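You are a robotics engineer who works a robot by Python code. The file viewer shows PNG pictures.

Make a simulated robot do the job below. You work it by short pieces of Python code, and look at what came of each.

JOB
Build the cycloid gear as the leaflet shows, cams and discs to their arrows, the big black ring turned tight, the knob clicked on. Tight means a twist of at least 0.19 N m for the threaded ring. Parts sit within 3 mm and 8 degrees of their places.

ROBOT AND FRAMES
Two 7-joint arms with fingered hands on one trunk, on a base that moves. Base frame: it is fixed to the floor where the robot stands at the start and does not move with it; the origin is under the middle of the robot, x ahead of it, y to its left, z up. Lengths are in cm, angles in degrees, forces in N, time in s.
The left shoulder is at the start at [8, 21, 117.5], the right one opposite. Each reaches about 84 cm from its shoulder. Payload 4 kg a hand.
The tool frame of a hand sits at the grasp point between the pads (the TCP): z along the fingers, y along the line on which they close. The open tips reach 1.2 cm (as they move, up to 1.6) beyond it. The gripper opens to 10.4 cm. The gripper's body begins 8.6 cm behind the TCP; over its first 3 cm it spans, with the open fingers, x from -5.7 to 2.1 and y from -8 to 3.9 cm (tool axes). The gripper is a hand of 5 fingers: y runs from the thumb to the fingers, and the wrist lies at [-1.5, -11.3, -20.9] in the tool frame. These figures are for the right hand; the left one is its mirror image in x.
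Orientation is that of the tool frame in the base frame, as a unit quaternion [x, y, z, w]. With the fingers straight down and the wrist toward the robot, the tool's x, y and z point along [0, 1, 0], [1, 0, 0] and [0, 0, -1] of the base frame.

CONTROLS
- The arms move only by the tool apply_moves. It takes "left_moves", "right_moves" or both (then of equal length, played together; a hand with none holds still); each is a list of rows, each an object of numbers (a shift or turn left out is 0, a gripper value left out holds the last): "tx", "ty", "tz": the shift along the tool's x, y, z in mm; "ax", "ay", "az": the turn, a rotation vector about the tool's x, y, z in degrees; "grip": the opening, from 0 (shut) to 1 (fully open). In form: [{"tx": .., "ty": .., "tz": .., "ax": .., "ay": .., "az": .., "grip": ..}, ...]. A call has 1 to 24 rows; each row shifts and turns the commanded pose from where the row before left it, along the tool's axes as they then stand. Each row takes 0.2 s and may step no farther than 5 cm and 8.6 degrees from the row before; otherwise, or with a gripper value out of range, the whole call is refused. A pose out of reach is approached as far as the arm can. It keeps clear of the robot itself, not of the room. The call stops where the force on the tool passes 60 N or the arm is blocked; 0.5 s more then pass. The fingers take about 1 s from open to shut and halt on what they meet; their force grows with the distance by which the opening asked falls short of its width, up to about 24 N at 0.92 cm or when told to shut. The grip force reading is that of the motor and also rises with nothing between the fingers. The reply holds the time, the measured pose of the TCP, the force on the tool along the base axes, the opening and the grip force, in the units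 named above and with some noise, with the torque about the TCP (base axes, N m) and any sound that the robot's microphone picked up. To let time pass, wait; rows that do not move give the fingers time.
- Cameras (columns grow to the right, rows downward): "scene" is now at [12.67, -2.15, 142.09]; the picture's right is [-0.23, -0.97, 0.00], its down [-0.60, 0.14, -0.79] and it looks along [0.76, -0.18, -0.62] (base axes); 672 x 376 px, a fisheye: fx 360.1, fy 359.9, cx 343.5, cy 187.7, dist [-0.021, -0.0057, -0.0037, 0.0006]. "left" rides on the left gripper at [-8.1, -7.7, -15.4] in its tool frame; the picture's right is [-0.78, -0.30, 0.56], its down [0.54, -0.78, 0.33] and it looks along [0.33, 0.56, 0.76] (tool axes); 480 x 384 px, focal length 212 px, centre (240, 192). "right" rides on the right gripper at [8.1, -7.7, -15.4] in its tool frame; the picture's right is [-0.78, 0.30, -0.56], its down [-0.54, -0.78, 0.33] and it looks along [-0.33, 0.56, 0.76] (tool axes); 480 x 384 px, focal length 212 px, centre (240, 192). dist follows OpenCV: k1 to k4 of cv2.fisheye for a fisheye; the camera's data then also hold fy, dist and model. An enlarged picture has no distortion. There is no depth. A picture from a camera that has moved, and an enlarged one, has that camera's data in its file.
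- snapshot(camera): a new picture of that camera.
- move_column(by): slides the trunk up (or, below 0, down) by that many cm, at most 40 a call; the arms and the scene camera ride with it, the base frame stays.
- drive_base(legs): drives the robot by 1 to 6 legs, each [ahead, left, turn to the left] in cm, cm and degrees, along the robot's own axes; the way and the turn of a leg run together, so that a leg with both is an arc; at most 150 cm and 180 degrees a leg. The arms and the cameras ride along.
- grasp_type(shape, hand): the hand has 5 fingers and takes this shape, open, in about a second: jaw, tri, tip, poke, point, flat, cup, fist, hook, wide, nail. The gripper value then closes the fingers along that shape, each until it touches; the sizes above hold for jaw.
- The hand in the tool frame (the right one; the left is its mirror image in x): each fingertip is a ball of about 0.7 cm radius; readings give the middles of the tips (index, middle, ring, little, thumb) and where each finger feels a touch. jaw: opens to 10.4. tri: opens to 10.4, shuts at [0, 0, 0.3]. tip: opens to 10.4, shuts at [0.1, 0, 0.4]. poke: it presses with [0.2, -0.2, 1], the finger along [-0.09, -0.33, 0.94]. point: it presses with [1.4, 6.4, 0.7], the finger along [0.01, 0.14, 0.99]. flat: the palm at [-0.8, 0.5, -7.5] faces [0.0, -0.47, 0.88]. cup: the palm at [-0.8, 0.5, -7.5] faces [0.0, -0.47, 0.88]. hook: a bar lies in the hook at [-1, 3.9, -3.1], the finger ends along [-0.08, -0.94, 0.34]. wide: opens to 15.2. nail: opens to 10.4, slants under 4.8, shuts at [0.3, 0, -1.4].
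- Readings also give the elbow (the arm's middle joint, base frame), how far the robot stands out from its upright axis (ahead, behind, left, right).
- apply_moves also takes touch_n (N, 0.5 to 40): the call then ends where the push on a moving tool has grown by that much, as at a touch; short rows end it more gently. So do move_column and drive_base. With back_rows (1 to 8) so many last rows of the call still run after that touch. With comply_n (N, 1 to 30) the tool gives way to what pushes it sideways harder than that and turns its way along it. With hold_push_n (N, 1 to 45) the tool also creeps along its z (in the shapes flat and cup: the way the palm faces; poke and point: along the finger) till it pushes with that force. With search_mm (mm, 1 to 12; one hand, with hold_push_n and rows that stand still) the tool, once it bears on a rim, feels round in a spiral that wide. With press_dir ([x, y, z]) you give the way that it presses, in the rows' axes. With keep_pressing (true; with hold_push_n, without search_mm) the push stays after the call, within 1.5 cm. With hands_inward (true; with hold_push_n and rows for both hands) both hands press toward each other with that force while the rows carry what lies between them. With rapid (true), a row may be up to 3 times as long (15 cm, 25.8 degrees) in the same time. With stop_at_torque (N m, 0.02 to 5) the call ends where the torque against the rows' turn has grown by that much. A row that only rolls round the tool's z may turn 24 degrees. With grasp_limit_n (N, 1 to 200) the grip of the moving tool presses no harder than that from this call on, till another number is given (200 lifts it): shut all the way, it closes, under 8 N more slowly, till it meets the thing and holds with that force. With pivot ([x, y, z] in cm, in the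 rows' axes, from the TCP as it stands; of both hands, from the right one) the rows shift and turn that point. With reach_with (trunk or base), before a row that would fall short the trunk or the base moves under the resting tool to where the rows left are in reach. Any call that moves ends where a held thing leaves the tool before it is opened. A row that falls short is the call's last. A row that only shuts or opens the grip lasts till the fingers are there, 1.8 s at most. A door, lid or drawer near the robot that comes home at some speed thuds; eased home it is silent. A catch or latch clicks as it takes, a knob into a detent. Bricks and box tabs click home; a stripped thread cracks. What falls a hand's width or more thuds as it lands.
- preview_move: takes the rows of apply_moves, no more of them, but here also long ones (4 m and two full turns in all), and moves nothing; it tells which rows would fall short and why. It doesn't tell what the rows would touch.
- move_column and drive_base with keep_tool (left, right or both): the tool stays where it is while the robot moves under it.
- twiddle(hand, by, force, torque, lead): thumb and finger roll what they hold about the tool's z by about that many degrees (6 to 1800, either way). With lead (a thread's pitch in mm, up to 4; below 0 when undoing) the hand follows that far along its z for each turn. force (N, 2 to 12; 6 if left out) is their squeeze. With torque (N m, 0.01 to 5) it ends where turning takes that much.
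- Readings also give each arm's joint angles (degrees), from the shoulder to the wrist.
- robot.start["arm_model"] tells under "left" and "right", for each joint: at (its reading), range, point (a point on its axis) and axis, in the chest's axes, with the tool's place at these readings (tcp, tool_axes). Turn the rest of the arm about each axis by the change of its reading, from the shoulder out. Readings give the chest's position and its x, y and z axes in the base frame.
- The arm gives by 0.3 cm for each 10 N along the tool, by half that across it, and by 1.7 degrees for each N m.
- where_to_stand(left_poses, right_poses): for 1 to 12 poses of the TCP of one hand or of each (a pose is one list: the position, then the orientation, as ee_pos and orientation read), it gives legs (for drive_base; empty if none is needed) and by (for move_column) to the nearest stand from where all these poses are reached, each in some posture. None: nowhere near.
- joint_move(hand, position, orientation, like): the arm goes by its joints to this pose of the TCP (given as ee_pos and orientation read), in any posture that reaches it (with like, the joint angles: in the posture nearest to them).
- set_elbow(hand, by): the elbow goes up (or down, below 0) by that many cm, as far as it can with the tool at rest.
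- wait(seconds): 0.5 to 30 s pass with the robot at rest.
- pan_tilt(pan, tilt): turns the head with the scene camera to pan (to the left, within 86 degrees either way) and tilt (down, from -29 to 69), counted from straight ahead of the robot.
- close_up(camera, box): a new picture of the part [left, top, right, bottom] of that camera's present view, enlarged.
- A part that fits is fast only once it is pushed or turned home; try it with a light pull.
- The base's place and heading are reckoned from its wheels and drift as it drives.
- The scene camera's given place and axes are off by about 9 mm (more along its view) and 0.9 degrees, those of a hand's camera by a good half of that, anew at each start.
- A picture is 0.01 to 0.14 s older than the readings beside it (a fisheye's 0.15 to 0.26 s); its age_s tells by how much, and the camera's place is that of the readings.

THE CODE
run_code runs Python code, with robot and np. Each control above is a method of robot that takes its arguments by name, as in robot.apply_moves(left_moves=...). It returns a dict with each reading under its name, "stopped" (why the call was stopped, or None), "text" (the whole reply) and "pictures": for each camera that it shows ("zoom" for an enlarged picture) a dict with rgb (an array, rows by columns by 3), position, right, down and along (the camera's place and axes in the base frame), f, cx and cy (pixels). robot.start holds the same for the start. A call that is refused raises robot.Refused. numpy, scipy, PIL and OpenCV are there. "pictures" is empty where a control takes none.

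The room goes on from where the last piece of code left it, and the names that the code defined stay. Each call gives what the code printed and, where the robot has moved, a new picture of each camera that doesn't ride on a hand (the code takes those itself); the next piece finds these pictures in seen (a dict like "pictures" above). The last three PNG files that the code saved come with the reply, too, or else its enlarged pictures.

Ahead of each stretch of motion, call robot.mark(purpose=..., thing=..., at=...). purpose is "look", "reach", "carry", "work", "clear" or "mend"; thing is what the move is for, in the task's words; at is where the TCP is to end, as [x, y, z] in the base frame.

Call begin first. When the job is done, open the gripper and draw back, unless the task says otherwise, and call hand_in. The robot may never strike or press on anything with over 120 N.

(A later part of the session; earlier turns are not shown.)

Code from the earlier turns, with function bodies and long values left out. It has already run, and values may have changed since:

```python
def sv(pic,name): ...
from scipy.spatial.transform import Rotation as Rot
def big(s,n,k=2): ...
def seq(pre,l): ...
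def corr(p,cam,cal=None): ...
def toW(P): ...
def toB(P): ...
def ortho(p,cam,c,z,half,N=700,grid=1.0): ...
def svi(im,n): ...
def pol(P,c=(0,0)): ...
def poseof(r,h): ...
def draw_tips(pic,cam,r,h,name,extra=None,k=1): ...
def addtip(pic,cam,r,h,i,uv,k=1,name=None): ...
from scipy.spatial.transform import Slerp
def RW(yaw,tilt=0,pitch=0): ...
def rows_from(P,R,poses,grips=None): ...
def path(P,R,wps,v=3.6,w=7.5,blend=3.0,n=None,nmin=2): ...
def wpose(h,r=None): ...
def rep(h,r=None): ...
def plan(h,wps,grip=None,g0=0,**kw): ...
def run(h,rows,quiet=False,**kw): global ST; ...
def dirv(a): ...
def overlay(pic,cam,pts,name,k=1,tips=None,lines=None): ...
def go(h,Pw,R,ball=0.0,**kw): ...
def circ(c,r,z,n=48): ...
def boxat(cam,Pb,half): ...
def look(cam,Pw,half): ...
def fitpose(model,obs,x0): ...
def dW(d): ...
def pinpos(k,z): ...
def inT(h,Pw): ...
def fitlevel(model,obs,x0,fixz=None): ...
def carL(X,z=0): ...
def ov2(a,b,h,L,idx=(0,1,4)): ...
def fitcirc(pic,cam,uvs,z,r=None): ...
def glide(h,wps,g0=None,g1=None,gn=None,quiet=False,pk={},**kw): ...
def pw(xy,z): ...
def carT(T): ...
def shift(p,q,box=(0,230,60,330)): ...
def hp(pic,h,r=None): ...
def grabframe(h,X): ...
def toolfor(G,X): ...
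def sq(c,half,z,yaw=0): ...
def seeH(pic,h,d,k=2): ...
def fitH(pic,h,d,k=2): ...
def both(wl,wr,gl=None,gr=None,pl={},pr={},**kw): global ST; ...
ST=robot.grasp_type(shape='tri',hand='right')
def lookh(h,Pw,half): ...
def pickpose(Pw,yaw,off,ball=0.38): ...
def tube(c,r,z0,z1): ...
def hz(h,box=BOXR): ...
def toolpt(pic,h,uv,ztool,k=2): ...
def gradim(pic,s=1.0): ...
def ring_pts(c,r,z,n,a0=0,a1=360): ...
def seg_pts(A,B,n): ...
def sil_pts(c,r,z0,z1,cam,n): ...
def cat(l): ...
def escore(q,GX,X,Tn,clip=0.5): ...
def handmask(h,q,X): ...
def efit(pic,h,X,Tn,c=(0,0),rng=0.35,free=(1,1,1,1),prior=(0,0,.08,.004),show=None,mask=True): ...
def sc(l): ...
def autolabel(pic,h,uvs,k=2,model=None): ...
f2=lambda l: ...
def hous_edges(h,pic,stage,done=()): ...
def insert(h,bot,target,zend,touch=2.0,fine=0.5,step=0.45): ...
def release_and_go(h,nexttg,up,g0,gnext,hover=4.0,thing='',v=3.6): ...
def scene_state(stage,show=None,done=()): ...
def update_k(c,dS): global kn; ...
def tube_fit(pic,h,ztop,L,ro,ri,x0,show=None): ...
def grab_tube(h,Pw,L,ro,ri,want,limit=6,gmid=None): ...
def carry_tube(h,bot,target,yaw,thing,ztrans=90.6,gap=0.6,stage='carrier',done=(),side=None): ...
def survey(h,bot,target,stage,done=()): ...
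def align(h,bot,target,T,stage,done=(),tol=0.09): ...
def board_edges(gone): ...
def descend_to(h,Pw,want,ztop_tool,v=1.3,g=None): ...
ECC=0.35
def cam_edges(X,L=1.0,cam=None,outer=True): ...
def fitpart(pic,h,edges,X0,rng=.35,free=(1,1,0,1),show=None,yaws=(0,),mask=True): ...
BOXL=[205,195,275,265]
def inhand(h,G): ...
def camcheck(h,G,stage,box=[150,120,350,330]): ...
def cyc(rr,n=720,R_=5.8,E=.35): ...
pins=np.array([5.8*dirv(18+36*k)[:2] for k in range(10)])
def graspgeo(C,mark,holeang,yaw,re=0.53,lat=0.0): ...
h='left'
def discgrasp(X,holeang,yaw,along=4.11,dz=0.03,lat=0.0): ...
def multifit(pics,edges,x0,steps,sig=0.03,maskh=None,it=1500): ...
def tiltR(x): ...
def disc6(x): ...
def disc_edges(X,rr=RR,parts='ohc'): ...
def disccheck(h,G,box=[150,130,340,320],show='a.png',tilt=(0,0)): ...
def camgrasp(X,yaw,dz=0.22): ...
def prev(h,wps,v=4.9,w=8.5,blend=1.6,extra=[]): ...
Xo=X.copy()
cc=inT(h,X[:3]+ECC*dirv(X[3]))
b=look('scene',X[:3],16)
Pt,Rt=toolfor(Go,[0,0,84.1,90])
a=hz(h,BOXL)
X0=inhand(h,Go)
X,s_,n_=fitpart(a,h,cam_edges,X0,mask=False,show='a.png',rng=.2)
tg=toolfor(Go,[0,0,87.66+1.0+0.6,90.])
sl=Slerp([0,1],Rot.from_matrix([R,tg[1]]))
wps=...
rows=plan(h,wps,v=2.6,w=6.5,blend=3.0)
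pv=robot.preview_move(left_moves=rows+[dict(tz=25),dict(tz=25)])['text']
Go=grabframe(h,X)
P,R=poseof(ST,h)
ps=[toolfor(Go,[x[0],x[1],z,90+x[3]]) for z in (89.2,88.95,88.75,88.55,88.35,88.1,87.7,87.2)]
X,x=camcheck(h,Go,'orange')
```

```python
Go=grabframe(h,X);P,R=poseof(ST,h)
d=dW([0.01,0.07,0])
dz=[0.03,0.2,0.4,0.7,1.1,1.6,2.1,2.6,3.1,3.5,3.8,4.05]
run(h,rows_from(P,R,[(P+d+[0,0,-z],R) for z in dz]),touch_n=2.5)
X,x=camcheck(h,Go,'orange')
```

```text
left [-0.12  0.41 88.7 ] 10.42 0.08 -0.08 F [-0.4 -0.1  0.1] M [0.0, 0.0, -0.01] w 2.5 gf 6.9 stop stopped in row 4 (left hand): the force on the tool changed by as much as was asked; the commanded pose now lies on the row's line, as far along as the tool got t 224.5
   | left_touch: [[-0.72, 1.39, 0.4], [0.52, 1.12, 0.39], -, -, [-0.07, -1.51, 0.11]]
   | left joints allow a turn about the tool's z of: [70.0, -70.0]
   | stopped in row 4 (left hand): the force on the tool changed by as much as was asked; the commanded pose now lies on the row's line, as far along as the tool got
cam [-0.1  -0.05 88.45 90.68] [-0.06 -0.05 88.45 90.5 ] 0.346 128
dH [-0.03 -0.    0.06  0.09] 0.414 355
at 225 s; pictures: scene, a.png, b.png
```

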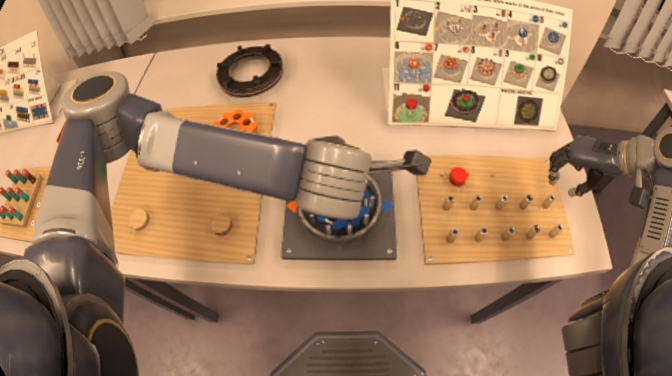

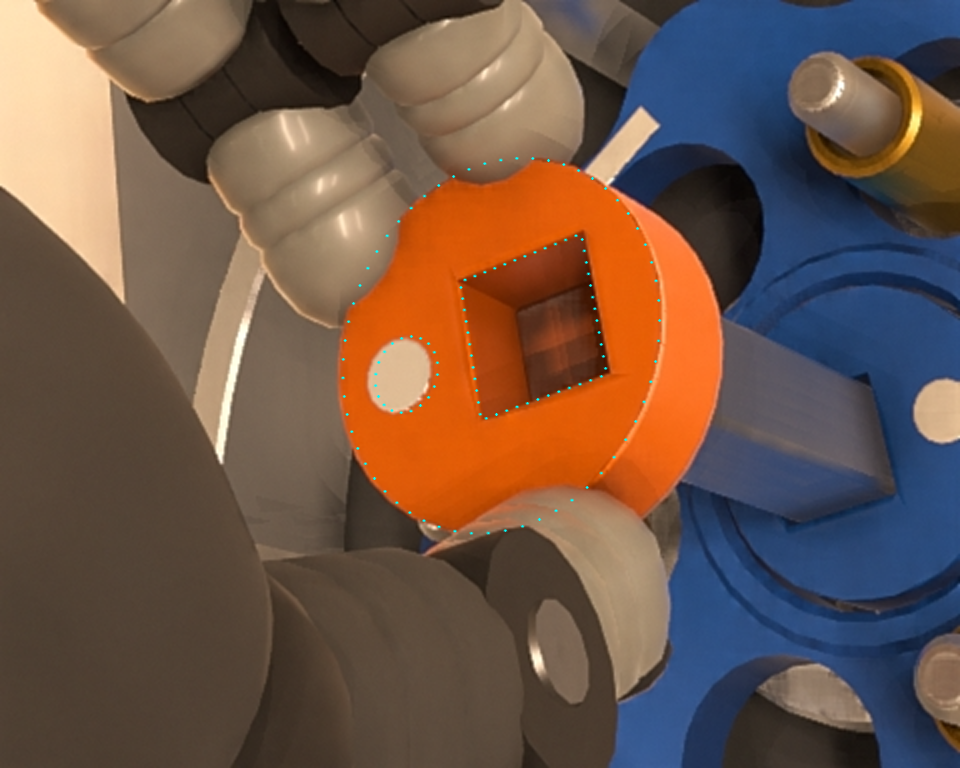

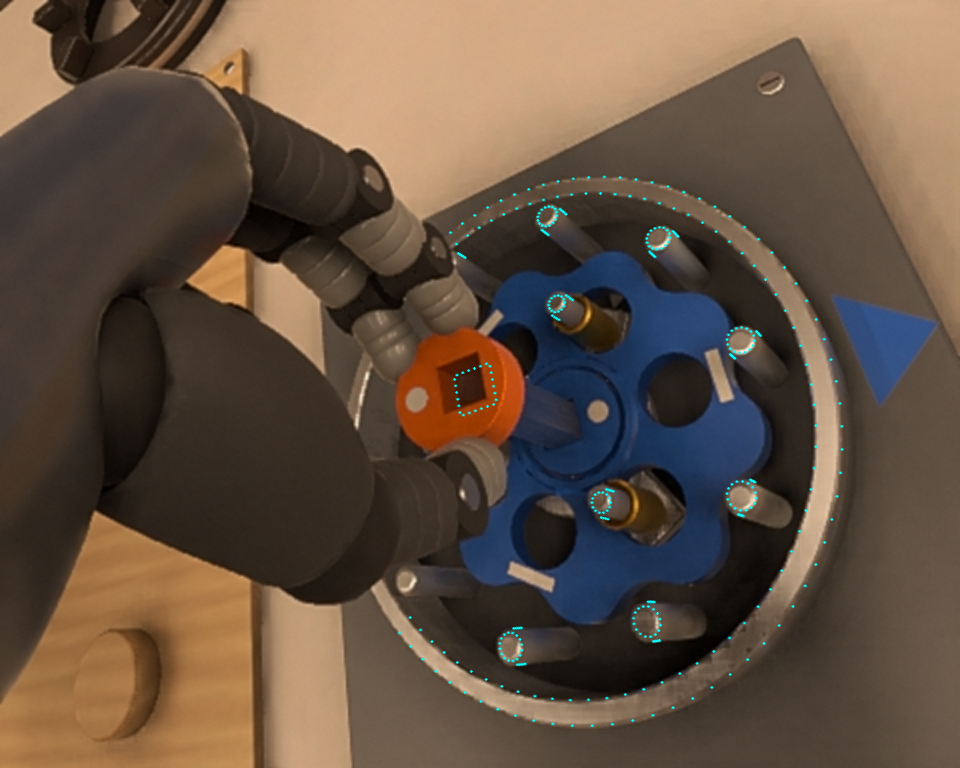

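```python
def cam6(x,cam=None):
    Xe,Te=cam_edges([0,0,0,x[3]]);l=[(Xe,Te)]
    d=CAMP[:2]-x[:2];a0=np.degrees(np.arctan2(d[1],d[0]))
    l+=[ring_pts(ECC*dirv(x[3]),1.5,-1.0,24,a0-60,a0+75)]
    Xe,Te=cat(l);Rt=tiltR(x);return Xe@Rt.T+x[:3],Te@Rt.T
a=hz(h,BOXL);CAMP=toW(corr(a,h)['position']);print(CAMP)
for z0 in(88.35,88.5,88.65):
    xo,so=multifit([(a,h)],cam6,[X[0],X[1],z0,X[3],0,0],[.04,.04,.08,.5,1.5,1.5],sig=.02,maskh=False);print(xo,so)
P,R=poseof(ST,h)
Rt=tiltR(xo)
L=[toB((toW(sq([0,0],.585,z,xo[3]))@Rt.T)+xo[:3]) for z in(0,-1.0)]+[sq(x[:2],.52,z,x[3]) for z in(87.66,83.1)]
L+=[toB([[x[0]+i*.52,x[1]+j*.52,z] for z in(83.1,87.66)]) for i in(-1,1) for j in(-1,1)]
a2=hz(h,[222,205,282,253]);overlay(a2,h,None,'a.png',2,None,L);big(a2,'b.png')
```

```text
[ -6.42  -8.69 103.52]
[-0.1  -0.11 88.57 91.04  1.47  1.99] 0.381
[-0.1  -0.11 88.56 91.05  1.49  1.99] 0.38
[-0.1  -0.11 88.56 91.03  1.47  2.02] 0.38
at 225 s; pictures: a.png, b.png
```

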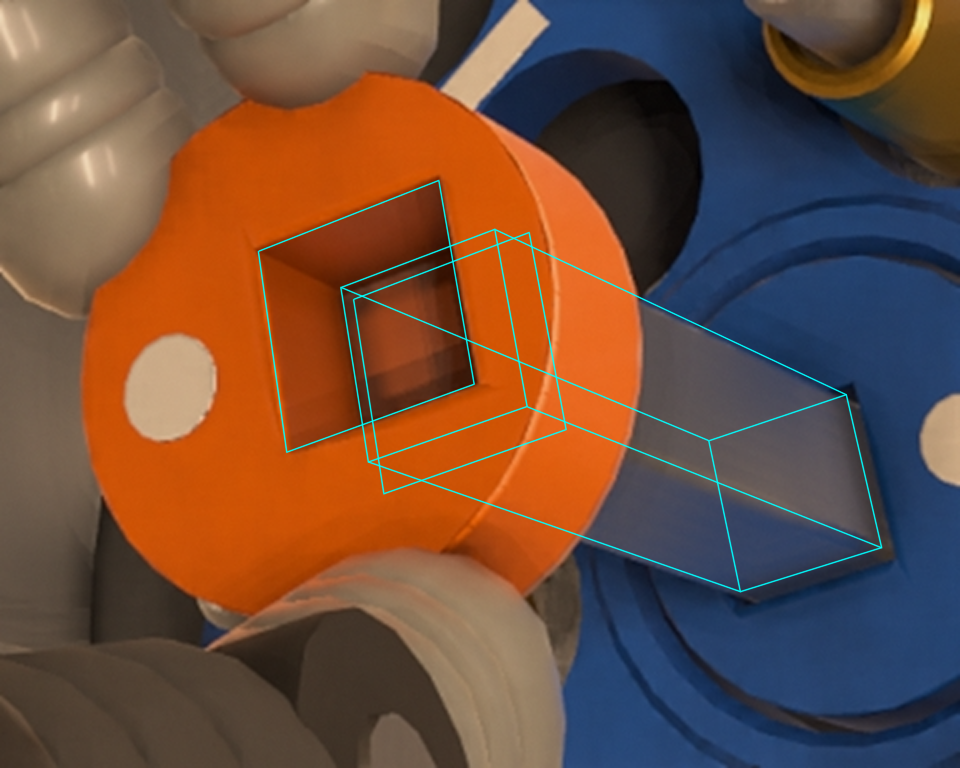

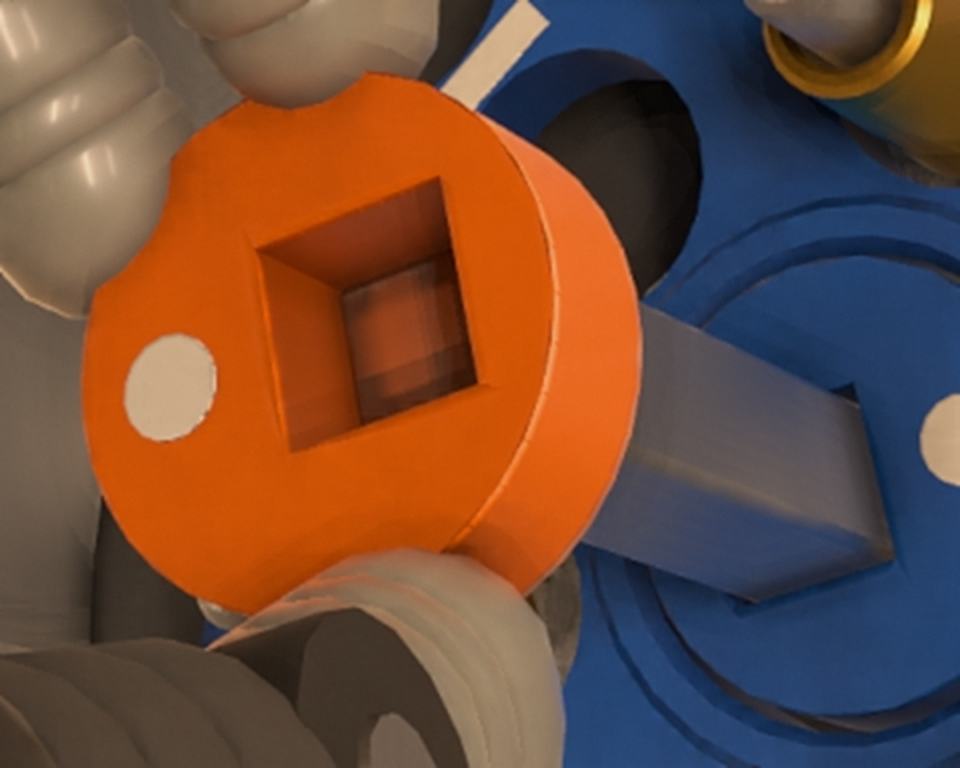

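```python
P,R=poseof(ST,h)
d=dW([0.10,0.085,0])
dz=[-0.04,0.1,0.3,0.6,1.0,1.5,2.0,2.5,3.0,3.4,3.75,4.05]
run(h,rows_from(P,R,[(P+d+[0,0,-z],R) for z in dz]),touch_n=2.5)
X,x=camcheck(h,Go,'orange')
```

```text
left [-0.    0.45 85.42] 10.42 0.08 -0.08 F [-0.3  1.3  0.2] M [0.02, 0.02, 0.0] w 2.3 gf 6.6 stop stopped in row 11 (left hand): the force on the tool changed by as much as was asked; the commanded pose now lies on the row's line, as far along as the tool got t 227.3
   | left_touch: [[-0.72, 1.28, 0.42], [0.56, 1.2, 0.43], -, -, [-0.08, -1.55, 0.27]]
   | left joints allow a turn about the tool's z of: [70.0, -80.0]
   | stopped in row 11 (left hand): the force on the tool changed by as much as was asked; the commanded pose now lies on the row's line, as far along as the tool got
cam [ 0.02 -0.01 85.17 90.68] [-0.03  0.03 85.17 89.36] 0.224 128
dH [-0.05 -0.01  0.03 -0.08] 0.408 331
at 227 s; pictures: scene, a.png, b.png
```

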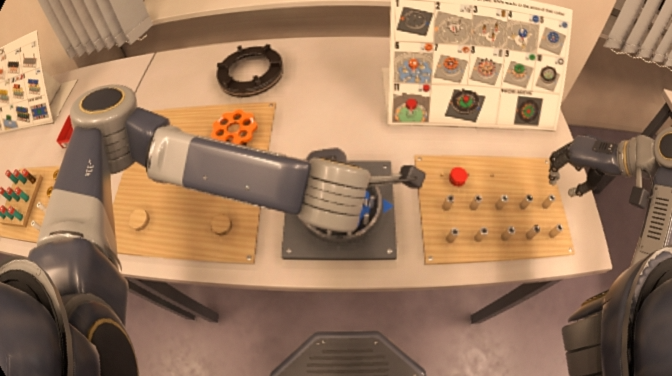

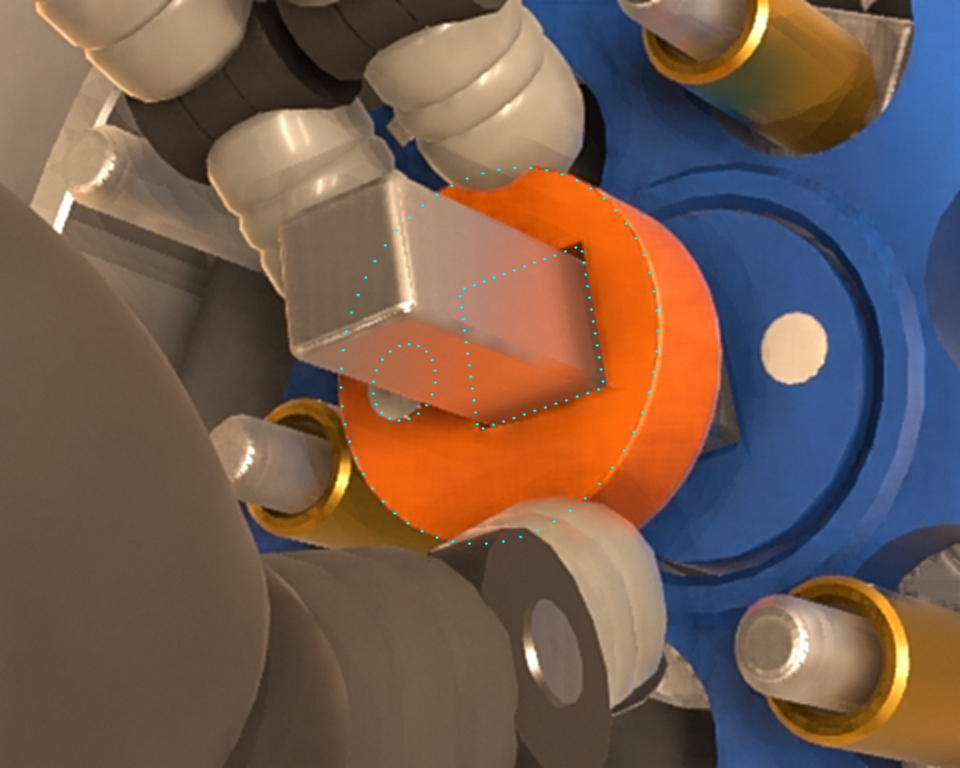

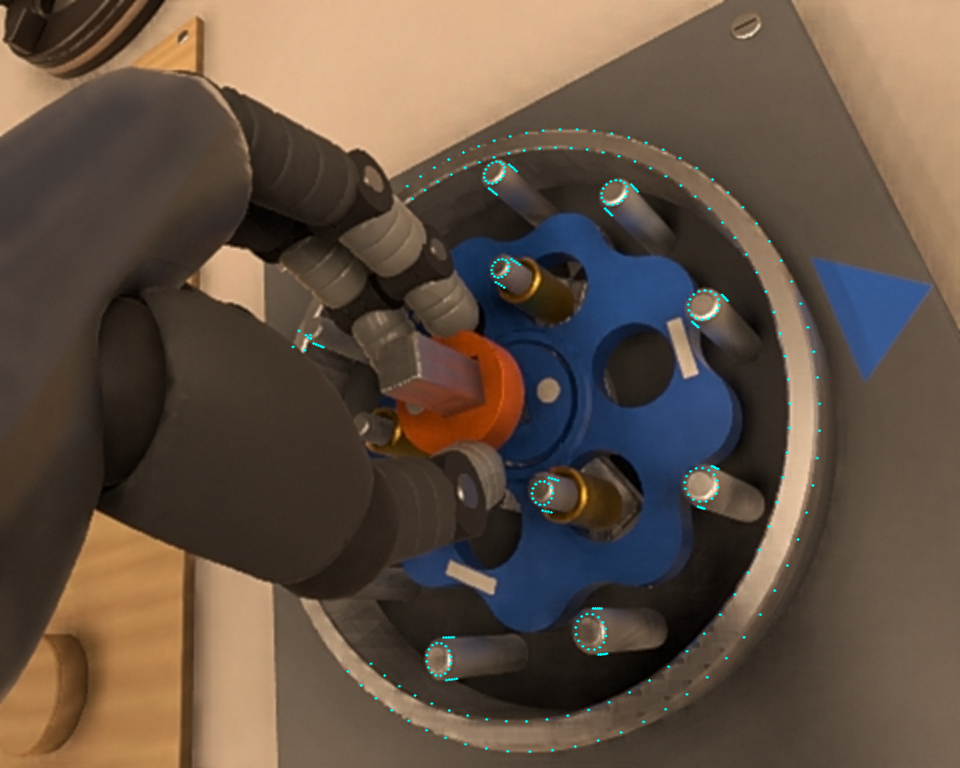

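```python
P,R=poseof(ST,h)
d=dW([0.0,0.03,0])
run(h,rows_from(P,R,[(P+d+[0,0,-z],R) for z in(0.2,0.45,0.7,0.9)]),touch_n=4)
P,R=poseof(ST,h)
if P[2]<84.9:
    robot.mark(purpose='clear',thing='orange cam',at=list(P+[0,0,6]))
    run(h,[dict(grip=0.245),dict(grip=0.275),dict()])
a=hz(h,BOXL);X,s_,n_=fitpart(a,h,cam_edges,[0,0,84.1,90],mask=False,show='a.png',rng=.25);print(X,s_)
c=look('scene',[17.8,22.9,82.8],26);xs,ss=multifit([(c,'scene')],disc6,[*fitpart(c,'scene',disc_edges,[17.8,22.9,82.75,175])[0],0,0,.89,1.025],[.04,.04,0,.4,.6,.6,0,0]);print(xs,ss);sv(c,'c.png')
for yaw_ in np.arange(235,241,.5):
    th,o,dd,al=graspgeo(np.array([0,.35]),90,30,yaw_,.53+.11);print(yaw_,np.round(o,2).tolist(),np.round(dd,2),np.round(al,2))
```

```text
left [ 0.14  0.44 84.53] 10.42 0.07 -0.25 F [-0.1  0.2 -0.4] M [0.06, 0.0, 0.01] w 2.3 gf 6.0 stop None t 228.6
   | left_touch: [[-0.61, 1.28, 0.46], [0.58, 1.2, 0.49], -, -, [0.05, -1.54, 0.36]]
   | left joints allow a turn about the tool's z of: [80.0, -80.0]
left [ 0.14  0.52 84.5 ] 10.42 0.08 -0.08 F [ 0.2 -0.3  0.2] M [0.01, 0.02, -0.01] w 2.65 gf 0.0 stop None t 229.6
   | left_mean force: [0.12, 0.35, -0.11]
   | right_mean force: [-0.43, -0.09, 0.11]
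   | left joints allow a turn about the tool's z of: [80.0, -80.0]
[ 0.02  0.08 84.1  87.11] 0.236
[ 18.06  23.04  82.75 175.01   0.05   0.03   0.89   1.02] 0.409
235.0 [[-2.82, -4.48], [-1.13, -5.02]] [0.63 1.37] [7.96 7.43]
235.5 [[-2.74, -4.49], [-1.07, -5.06]] [0.71 1.3 ] [7.91 7.44]
236.0 [[-2.65, -4.49], [-1.02, -5.11]] [0.79 1.23] [7.85 7.46]
236.5 [[-2.56, -4.49], [-0.96, -5.15]] [0.87 1.16] [7.8  7.47]
237.0 [[-2.47, -4.48], [-0.91, -5.19]] [0.96 1.09] [7.73 7.47]
237.5 [[-2.38, -4.47], [-0.85, -5.22]] [1.05 1.03] [7.67 7.48]
238.0 [[-2.29, -4.45], [-0.78, -5.25]] [1.15 0.96] [7.6  7.48]
238.5 [[-2.2, -4.43], [-0.72, -5.28]] [1.24 0.89] [7.53 7.48]
239.0 [[-2.1, -4.42], [-0.66, -5.31]] [1.34 0.82] [7.45 7.48]
239.5 [[-2.02, -4.4], [-0.59, -5.34]] [1.42 0.75] [7.39 7.47]
240.0 [[-1.93, -4.4], [-0.53, -5.36]] [1.5  0.69] [7.34 7.47]
240.5 [[-1.86, -4.4], [-0.46, -5.38]] [1.58 0.62] [7.3  7.46]
at 230 s; pictures: scene, a.png, c.png
```

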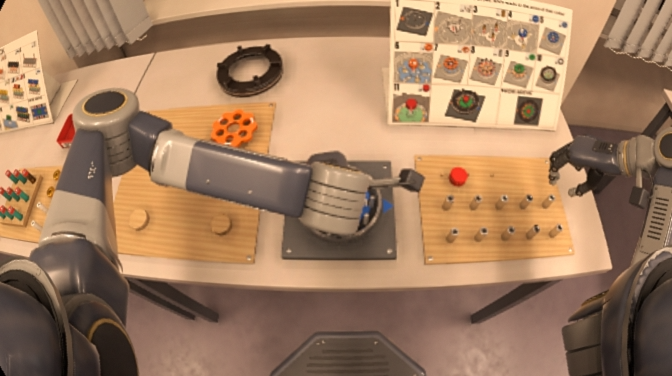

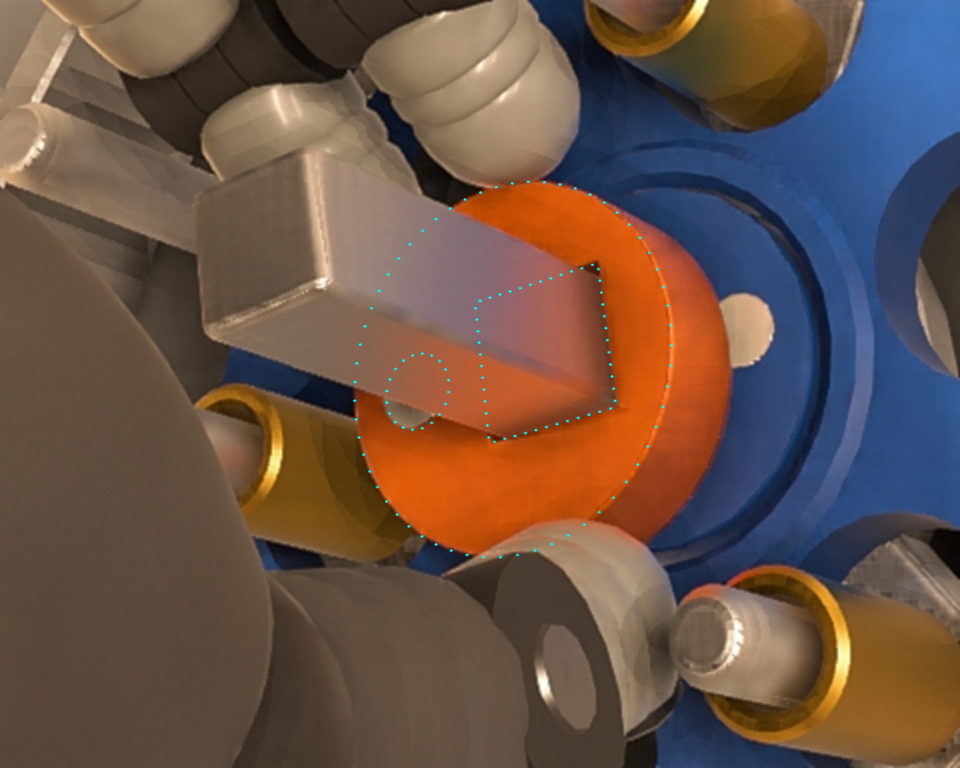

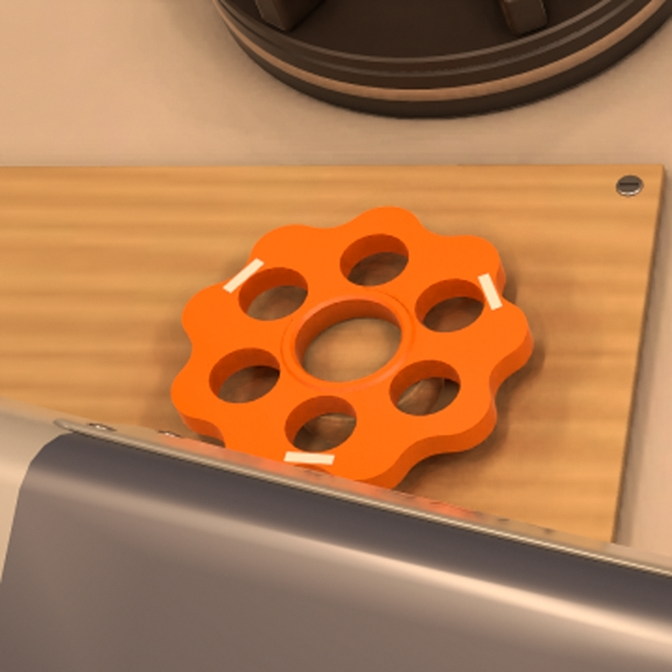

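```python
Xd=np.array([18.06,23.04,82.75,175.0]);P,R=poseof(ST,h);up=(P+[0,0,6.3],R)
for nm,hole,yp in (('A',235,302.7+85),('B',115,237.3+85)):
    tg=discgrasp(Xd,hole,yp,along=3.9,dz=2.4)
    Rp=RW(yp-85);thW=np.array([0,.35,0])+3.1*dirv(hole-85)+(3.9+.425)*dirv(yp-85)
    pl=(toB(thW+[0,0,89.3]),Rp)
    print(nm,prev(h,[up,(tg[0]+[0,0,5],tg[1]),tg,(tg[0]+[0,0,5],tg[1]),pl,(pl[0]-[0,0,5],Rp)]))
    wps=[up,(tg[0]+[0,0,5],tg[1]),tg];rows=plan(h,wps,v=3.4,w=8,blend=1.6);print(len(rows),robot.preview_move(left_moves=rows)['text'].split('\n')[0])
```

```text
A (11, 'every row is in reach')
15 every row is in reach
B (11, 'every row is in reach')
15 every row is in reach
at 230 s; pictures: scene
```

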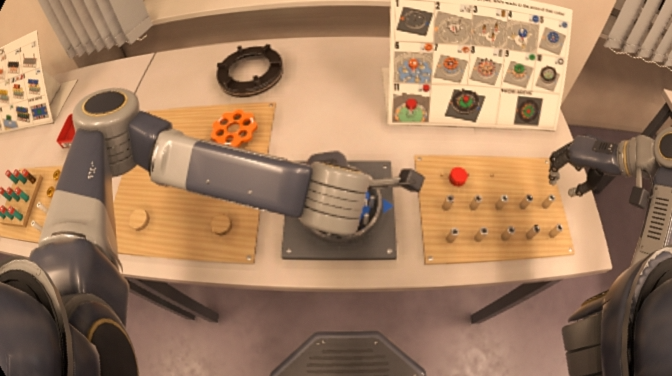

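```python
yp=237.3+85-360
tg=discgrasp(Xd,115,yp,along=4.0,dz=1.9)
robot.mark(purpose='reach',thing='orange disc',at=list(tg[0]-[0,0,1.85]))
wps=[up,(tg[0]+[0,0,5],tg[1]),tg]
glide(h,wps,0.275,0.685,gn=(4,-4),pk=dict(v=3.4,w=8,blend=1.6))
print(ST['left_fingertips'])
a=hz(h,[150,130,340,320]);X,s_,n_=fitpart(a,h,disc_edges,Xd,rng=.4);print(X,s_,n_)
b=look('scene',Xd[:3]+[0,0,1],26)
xa,sa=multifit([(a,h)],disc6,[*X,0,0,.89,1.025],[.04,.04,.04,.4,.5,.5,0,0]);print(xa,sa)
hc=X[:3]+3.1*dirv(X[3]-60);print('hole in tool',inT(h,hc))
ov2(a,b,h,[circ(hc,1.025,X[2])])
c,dS=scene_state('orange');sv(c,'c.png');print(dS,fitpart(c,'scene',cam_edges,[0,0,84.1,90],rng=.2))
```

```text
left [20.14 23.25 84.64] -37.76 0.04 -0.11 F [0.  0.5 0.8] M [-0.01, 0.03, 0.0] w 7.15 gf 0.1 stop None t 233.1
   | left joints allow a turn about the tool's z of: [60.0, -10.0]
[[-0.9, 4.18, 0.36], [0.95, 4.24, 0.42], [2.5, -0.72, -5.63], [3.67, -0.77, -6.17], [-0.01, -4.37, 0.24]]
[ 18.03  23.11  82.75 174.99] 0.417 312
[ 18.05  23.11  82.69 175.09   0.34   0.16   0.89   1.02] 0.422
hole in tool [ 0.01 -4.33  1.9 ]
[ 0.02 -0.01 -0.   -0.06] (array([-0.04, -0.  , 84.1 , 87.9 ]), np.float64(0.403), 128)
at 233 s; pictures: scene, a.png, b.png, c.png
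```

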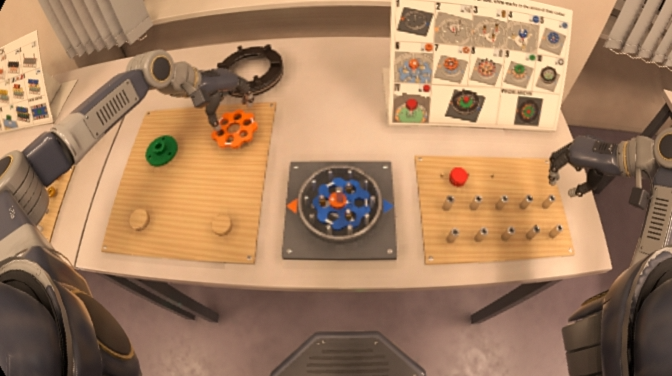

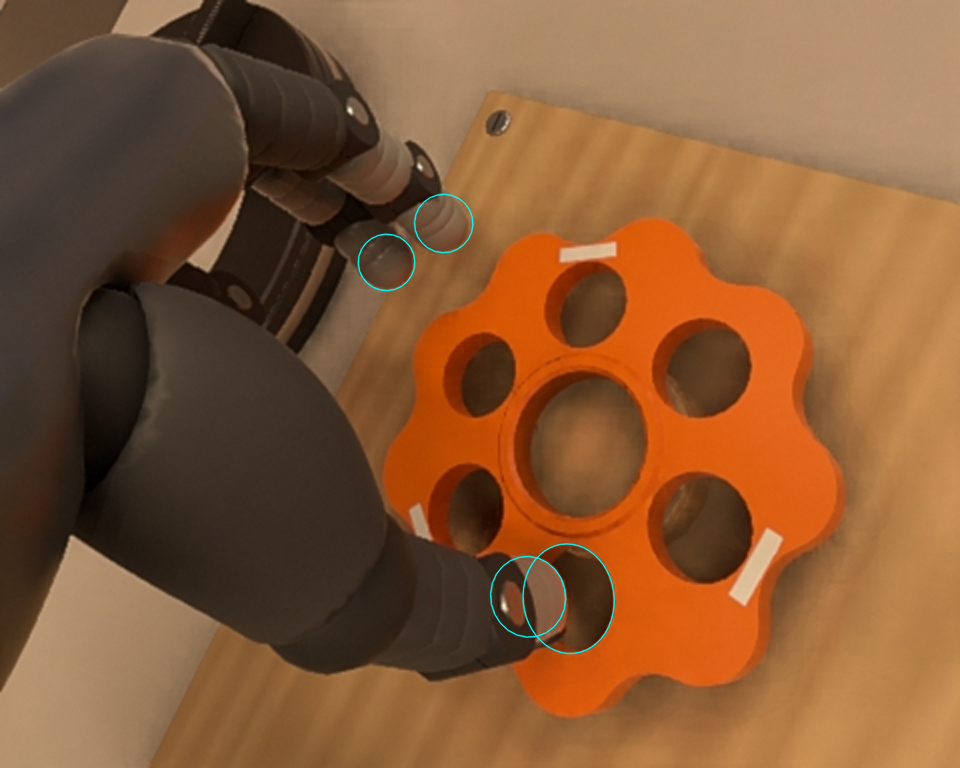

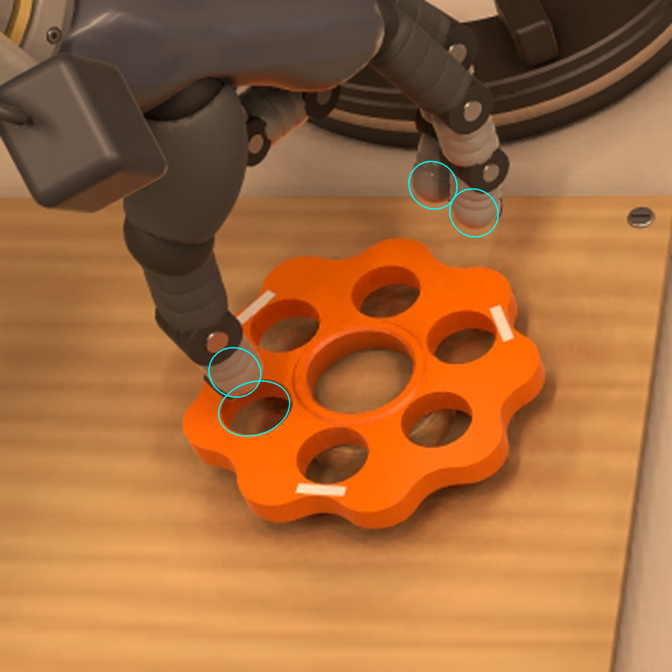

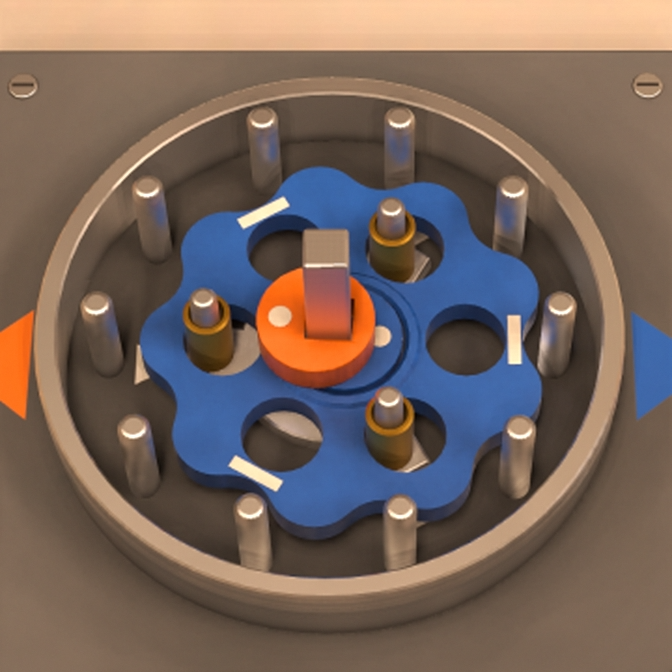

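```python
Xd=X.copy();P,R=poseof(ST,h);d=R@[0.0,0.08,0]
run(h,rows_from(P,R,[(P+d+[0,0,-z],R) for z in(0.3,0.75,1.2,1.55,1.8,1.97)]),touch_n=1.5)
a=hz(h,[150,130,340,320]);X,s_,n_=fitpart(a,h,disc_edges,Xd,rng=.25);print(X,s_,n_)
hc=inT(h,X[:3]+3.1*dirv(X[3]-60));print('hole in tool',hc)
if abs(hc[0])<0.15 and abs(hc[1]+4.42)<0.2 and hc[2]<0.14:
    run(h,[dict(grip=0.65),dict(grip=0.48)],grasp_limit_n=7.5);print(ST['left_fingertips'])
    a=hz(h,[150,130,340,320]);X,s_,n_=fitpart(a,h,disc_edges,X,rng=.35,yaws=(-3,0,3));print(X,s_,n_)
    xa,sa=multifit([(a,h)],disc6,[*X,0,0,.89,1.025],[.04,.04,.04,.4,.5,.5,0,0]);print(xa,sa)
b=look('scene',Xd[:3]+[0,0,1],26);ov2(a,b,h,[circ(X[:3]+3.1*dirv(X[3]-60),1.025,X[2])])
```

```text
left [20.22 23.15 82.68] -37.66 0.04 -0.11 F [-0.6 -0.5 -0.2] M [0.02, -0.02, 0.0] w 7.15 gf 0.0 stop None t 234.6
   | left joints allow a turn about the tool's z of: [60.0, -10.0]
[ 18.04  23.05  82.75 175.  ] 0.406 264
hole in tool [ 0.02 -4.42 -0.06]
left [20.23 23.15 82.7 ] -37.66 0.04 -0.11 F [-0.3 -0.7 -0.4] M [-0.01, 0.0, -0.01] w 5.78 gf 7.6 stop None t 236.1
   | left_mean force: [-0.04, 0.34, 0.31]
   | left_touch: [[-1.0, 3.11, 0.47], [0.71, 3.13, 0.37], -, -, [-0.04, -3.22, 0.36]]
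   | right_mean force: [-0.04, 0.02, -0.11]
   | left joints allow a turn about the tool's z of: [60.0, -10.0]
[[-0.83, 3.51, 0.43], [0.78, 3.61, 0.36], [2.54, -0.72, -6.09], [3.6, -0.73, -6.73], [0.07, -3.7, 0.35]]
[ 18.12  22.93  82.75 172.01] 0.409 270
[ 18.14  22.93  82.7  172.13   0.65   0.06   0.89   1.02] 0.414
at 236 s; pictures: scene, a.png, b.png
```

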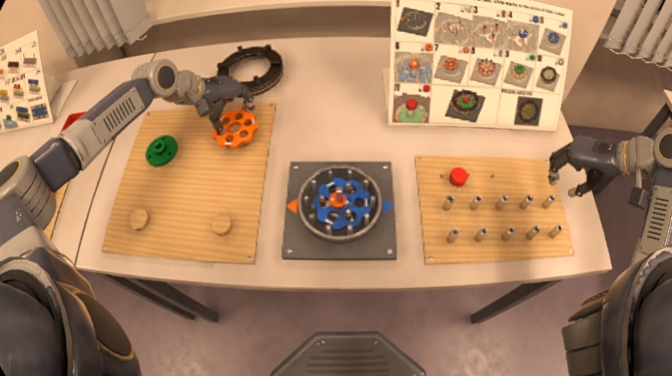

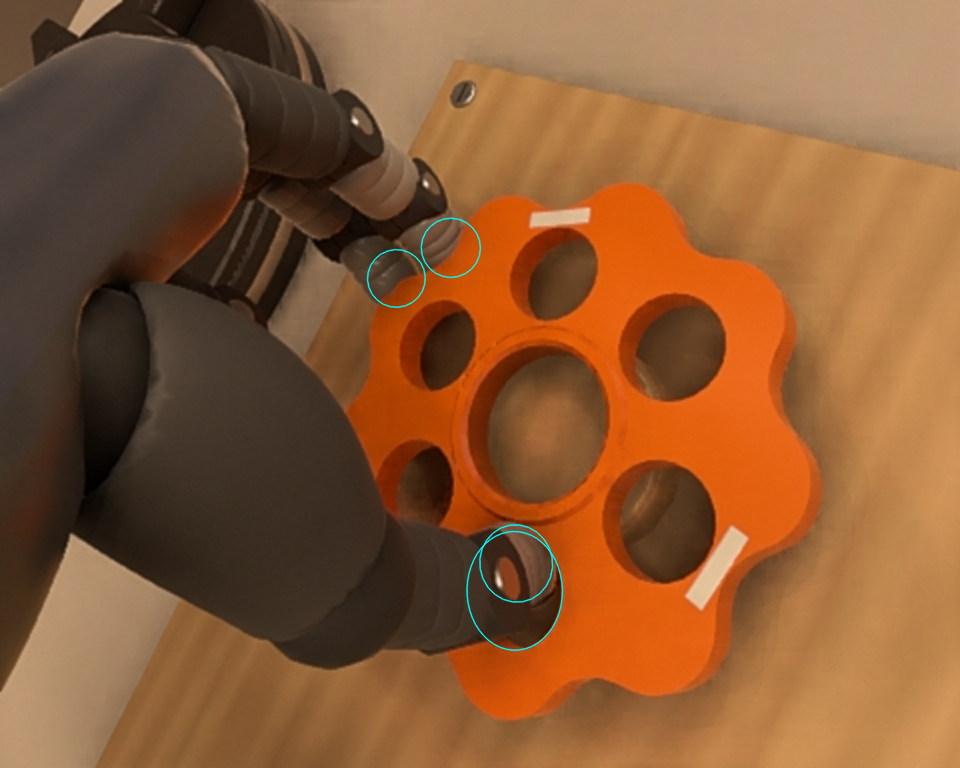

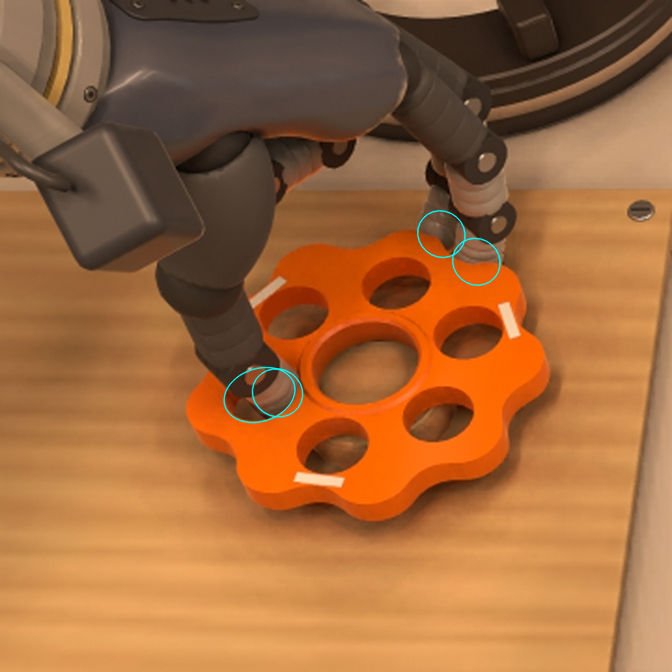

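```python
Gd=grabframe(h,xa[:4]);Pt,Rt=toolfor(Gd,[0,.35,84.0,90])
robot.mark(purpose='carry',thing='orange disc',at=list(Pt+[0,0,0.4]))
P,R=poseof(ST,h)
glide(h,[(P+[0,0,1.5],R)],pk=dict(v=0.8))
print(ST['left_fingertips'])
xa,a=disccheck(h,Gd)
Gd=grabframe(h,xa[:4])
tg=toolfor(Gd,[0,.35,89.0,88.]);P,R=poseof(ST,h)
sl=Slerp([0,1],Rot.from_matrix([R,tg[1]]))
wps=[(np.r_[P[:2],89.3]+0.2*np.r_[tg[0][:2]-P[:2],0],sl(.15).as_matrix()),(np.r_[tg[0][:2],90.3]+0.15*np.r_[P[:2]-tg[0][:2],0],sl(.9).as_matrix()),tg]
rows=plan(h,wps,v=2.6,w=6.0,blend=3.0);print(len(rows));pv=robot.preview_move(left_moves=rows+[dict(tz=25),dict(tz=25)])['text'];print(pv)
if len(rows)<=22 and pv.startswith('every') and np.abs(xa[4:6]).max()<2.5:
    run(h,rows);print(ST['left_joint angles'])
    xa,a=disccheck(h,Gd)
    p=hz(h,[130,100,370,340]);x,s_,n_=efit(p,h,*hous_edges(h,p,'orange'),show='b.png');print('dH',x,s_,n_)
    c=look('scene',[0,0,87],32);sv(c,'c.png')
```

```text
left [20.19 23.2  84.11] -37.66 0.04 -0.11 F [-1.  -0.4 -0.7] M [-0.03, -0.02, 0.0] w 5.74 gf 7.4 stop None t 237.2
   | left_touch: [[-0.97, 3.14, 0.38], [0.73, 3.05, 0.37], -, -, [0.03, -3.1, 0.31]]
   | left joints allow a turn about the tool's z of: [60.0, -10.0]
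[[-0.83, 3.51, 0.43], [0.78, 3.61, 0.36], [2.56, -0.44, -6.49], [3.61, -0.63, -7.01], [0.07, -3.7, 0.35]]
disc [ 18.09  22.98  84.11 172.13] [ 18.08  22.97  84.06 172.12   2.18  -1.02] 0.398
18
every row is in reach
left fingertips at the last pose, as now bent (base frame): [[79.5, -8.3, 83.7], [80.6, -9.4, 83.7], [84.7, -7.9, 90.6], [85.6, -8.6, 91.1], [85.4, -3.9, 83.8]]
left [ 0.51 -1.9  89.07] -121.73 -0.05 -0.11 F [ 0.1  0.2 -0.5] M [0.0, 0.03, 0.01] w 5.79 gf 7.4 stop None t 241.4
   | left_touch: [[-0.94, 3.03, 0.35], [0.79, 3.09, 0.4], -, -, [0.08, -3.23, 0.28]]
   | left joints allow a turn about the tool's z of: [120.0, -210.0]
[23.5, 77.3, -91.5, 82.1, 112.2, -72.0, -70.8]
disc [ 0.06  0.17 89.02 88.04] [ 0.14  0.17 89.06 86.87 -0.74 -0.94] 0.465
dH [ 0.21 -0.09 -0.07  0.39] 0.371 434
at 241 s; pictures: scene, a.png, b.png, c.png
```

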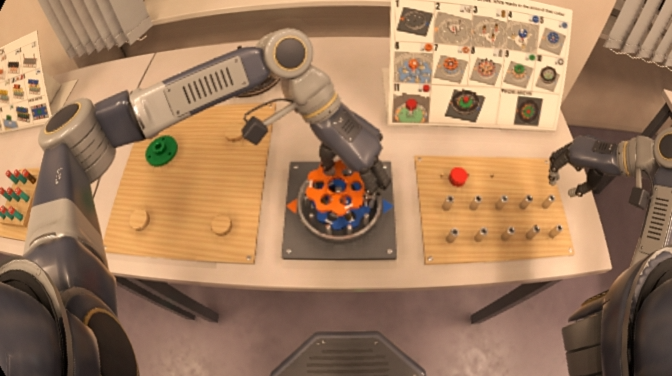

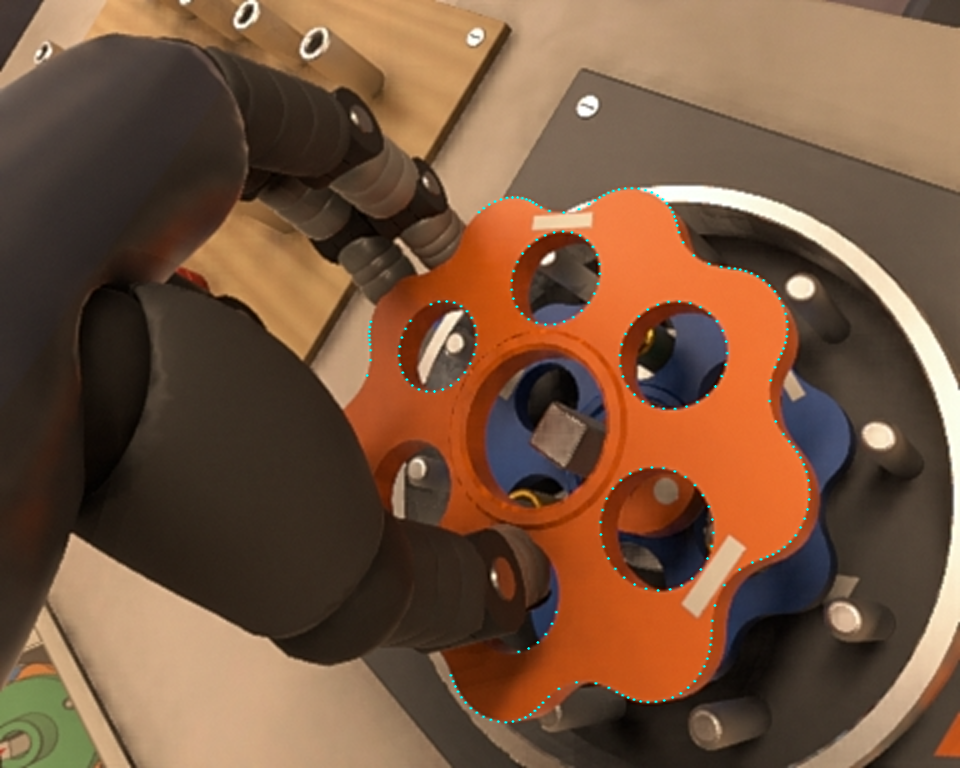

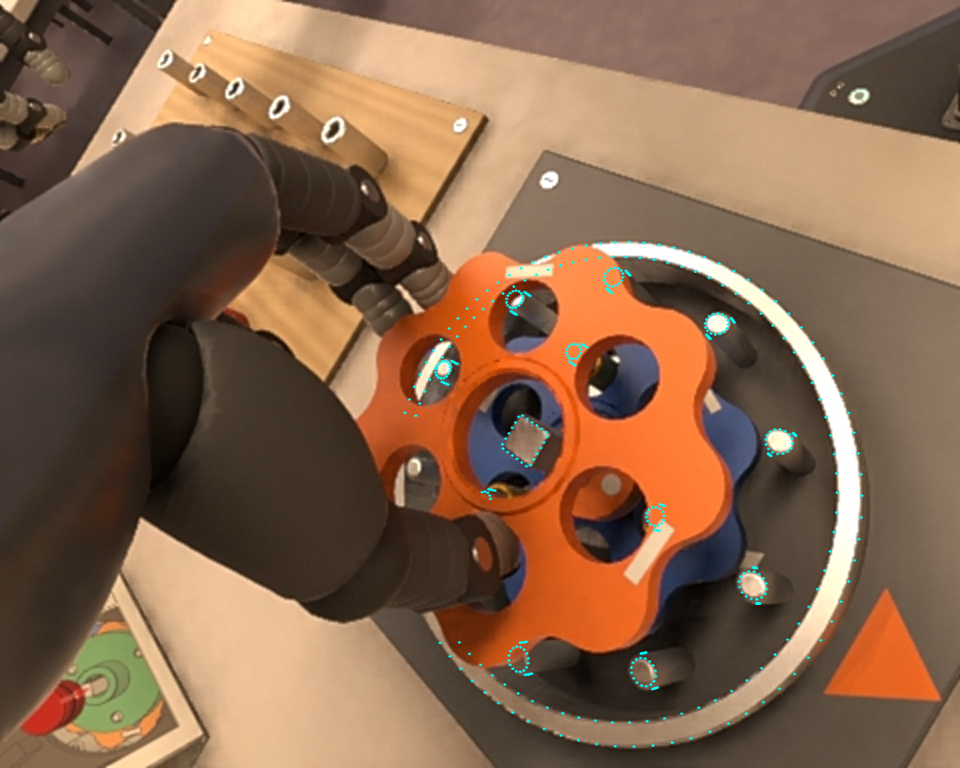

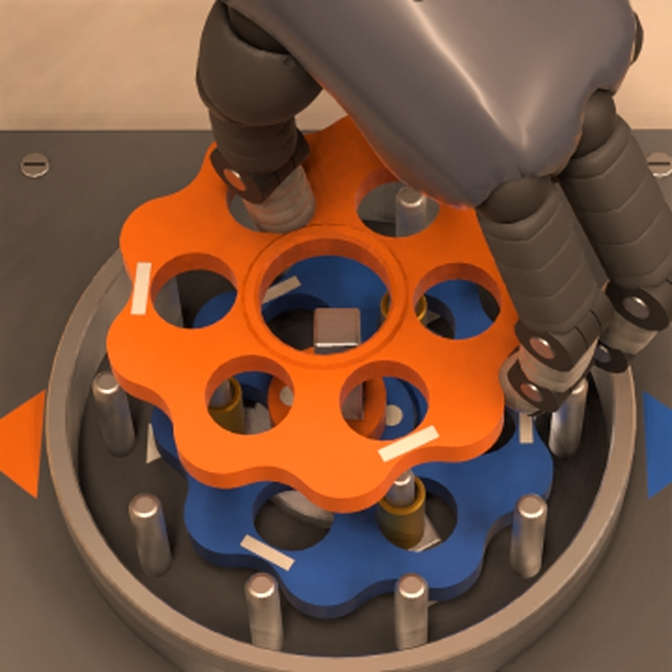

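```python
Gd=grabframe(h,xa[:4])
tg=toolfor(Gd,[x[0]-0.03,x[1]+.35,86.15,88.8+x[3]])
glide(h,[tg],pk=dict(v=0.8),touch_n=2.5)
def state_o():
    global xa,x
    xa,a=disccheck(h,Gd)
    p=hz(h,[130,100,370,340]);x,s_,n_=efit(p,h,*hous_edges(h,p,'orange',done=()),show=None);print('dH',x,s_,n_)
    print('rel',xa[:4]-np.r_[x[:2],0,x[3]]-np.r_[0,0,x[2],0])
    P,R=poseof(ST,h)
    for i in(0,1,4):
        B=toW(P+R@np.array(ST['left_fingertips'][i]))-np.r_[x[:2],0];print(i,B,np.sort(np.linalg.norm(pins-B[:2],axis=1))[:2])
    c,dS=scene_state('orange');xs,ss=multifit([(c,'scene')],disc6,[*(xa[:3]-x[:3]),*xa[3:]],[.04,.04,0,.4,.6,.6,0,0]);print('scene',dS,xs[:6],ss)
    sv(c,'c.png')
state_o()
```

```text
left [ 0.45 -1.62 86.33] -119.73 0.02 -0.26 F [ 0.4  0.6 -0.9] M [0.0, 0.0, 0.02] w 5.7 gf 7.6 stop None t 243.1
   | left_touch: [[-1.11, 3.06, 0.41], [0.8, 3.13, 0.46], -, -, [-0.09, -3.15, 0.31]]
   | left joints allow a turn about the tool's z of: [120.0, -210.0]
disc [ 0.01  0.44 86.32 88.87] [-0.1   0.46 86.33 90.03 -0.7  -1.77] 0.48
dH [ 0.05 -0.    0.07 -0.19] 0.418 380
rel [-0.14  0.46 86.25 90.22]
0 [-2.09 -4.19 85.88] [1.41 2.64]
1 [-0.57 -5.25 85.88] [0.79 2.9 ]
4 [ 2.25  1.56 86.05] [3.27 3.34]
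scene [-0.01  0.02 -0.   -0.19] [-0.1   0.36 86.25 88.98  3.1  -6.14] 0.236
at 243 s; pictures: scene, a.png, c.png
```

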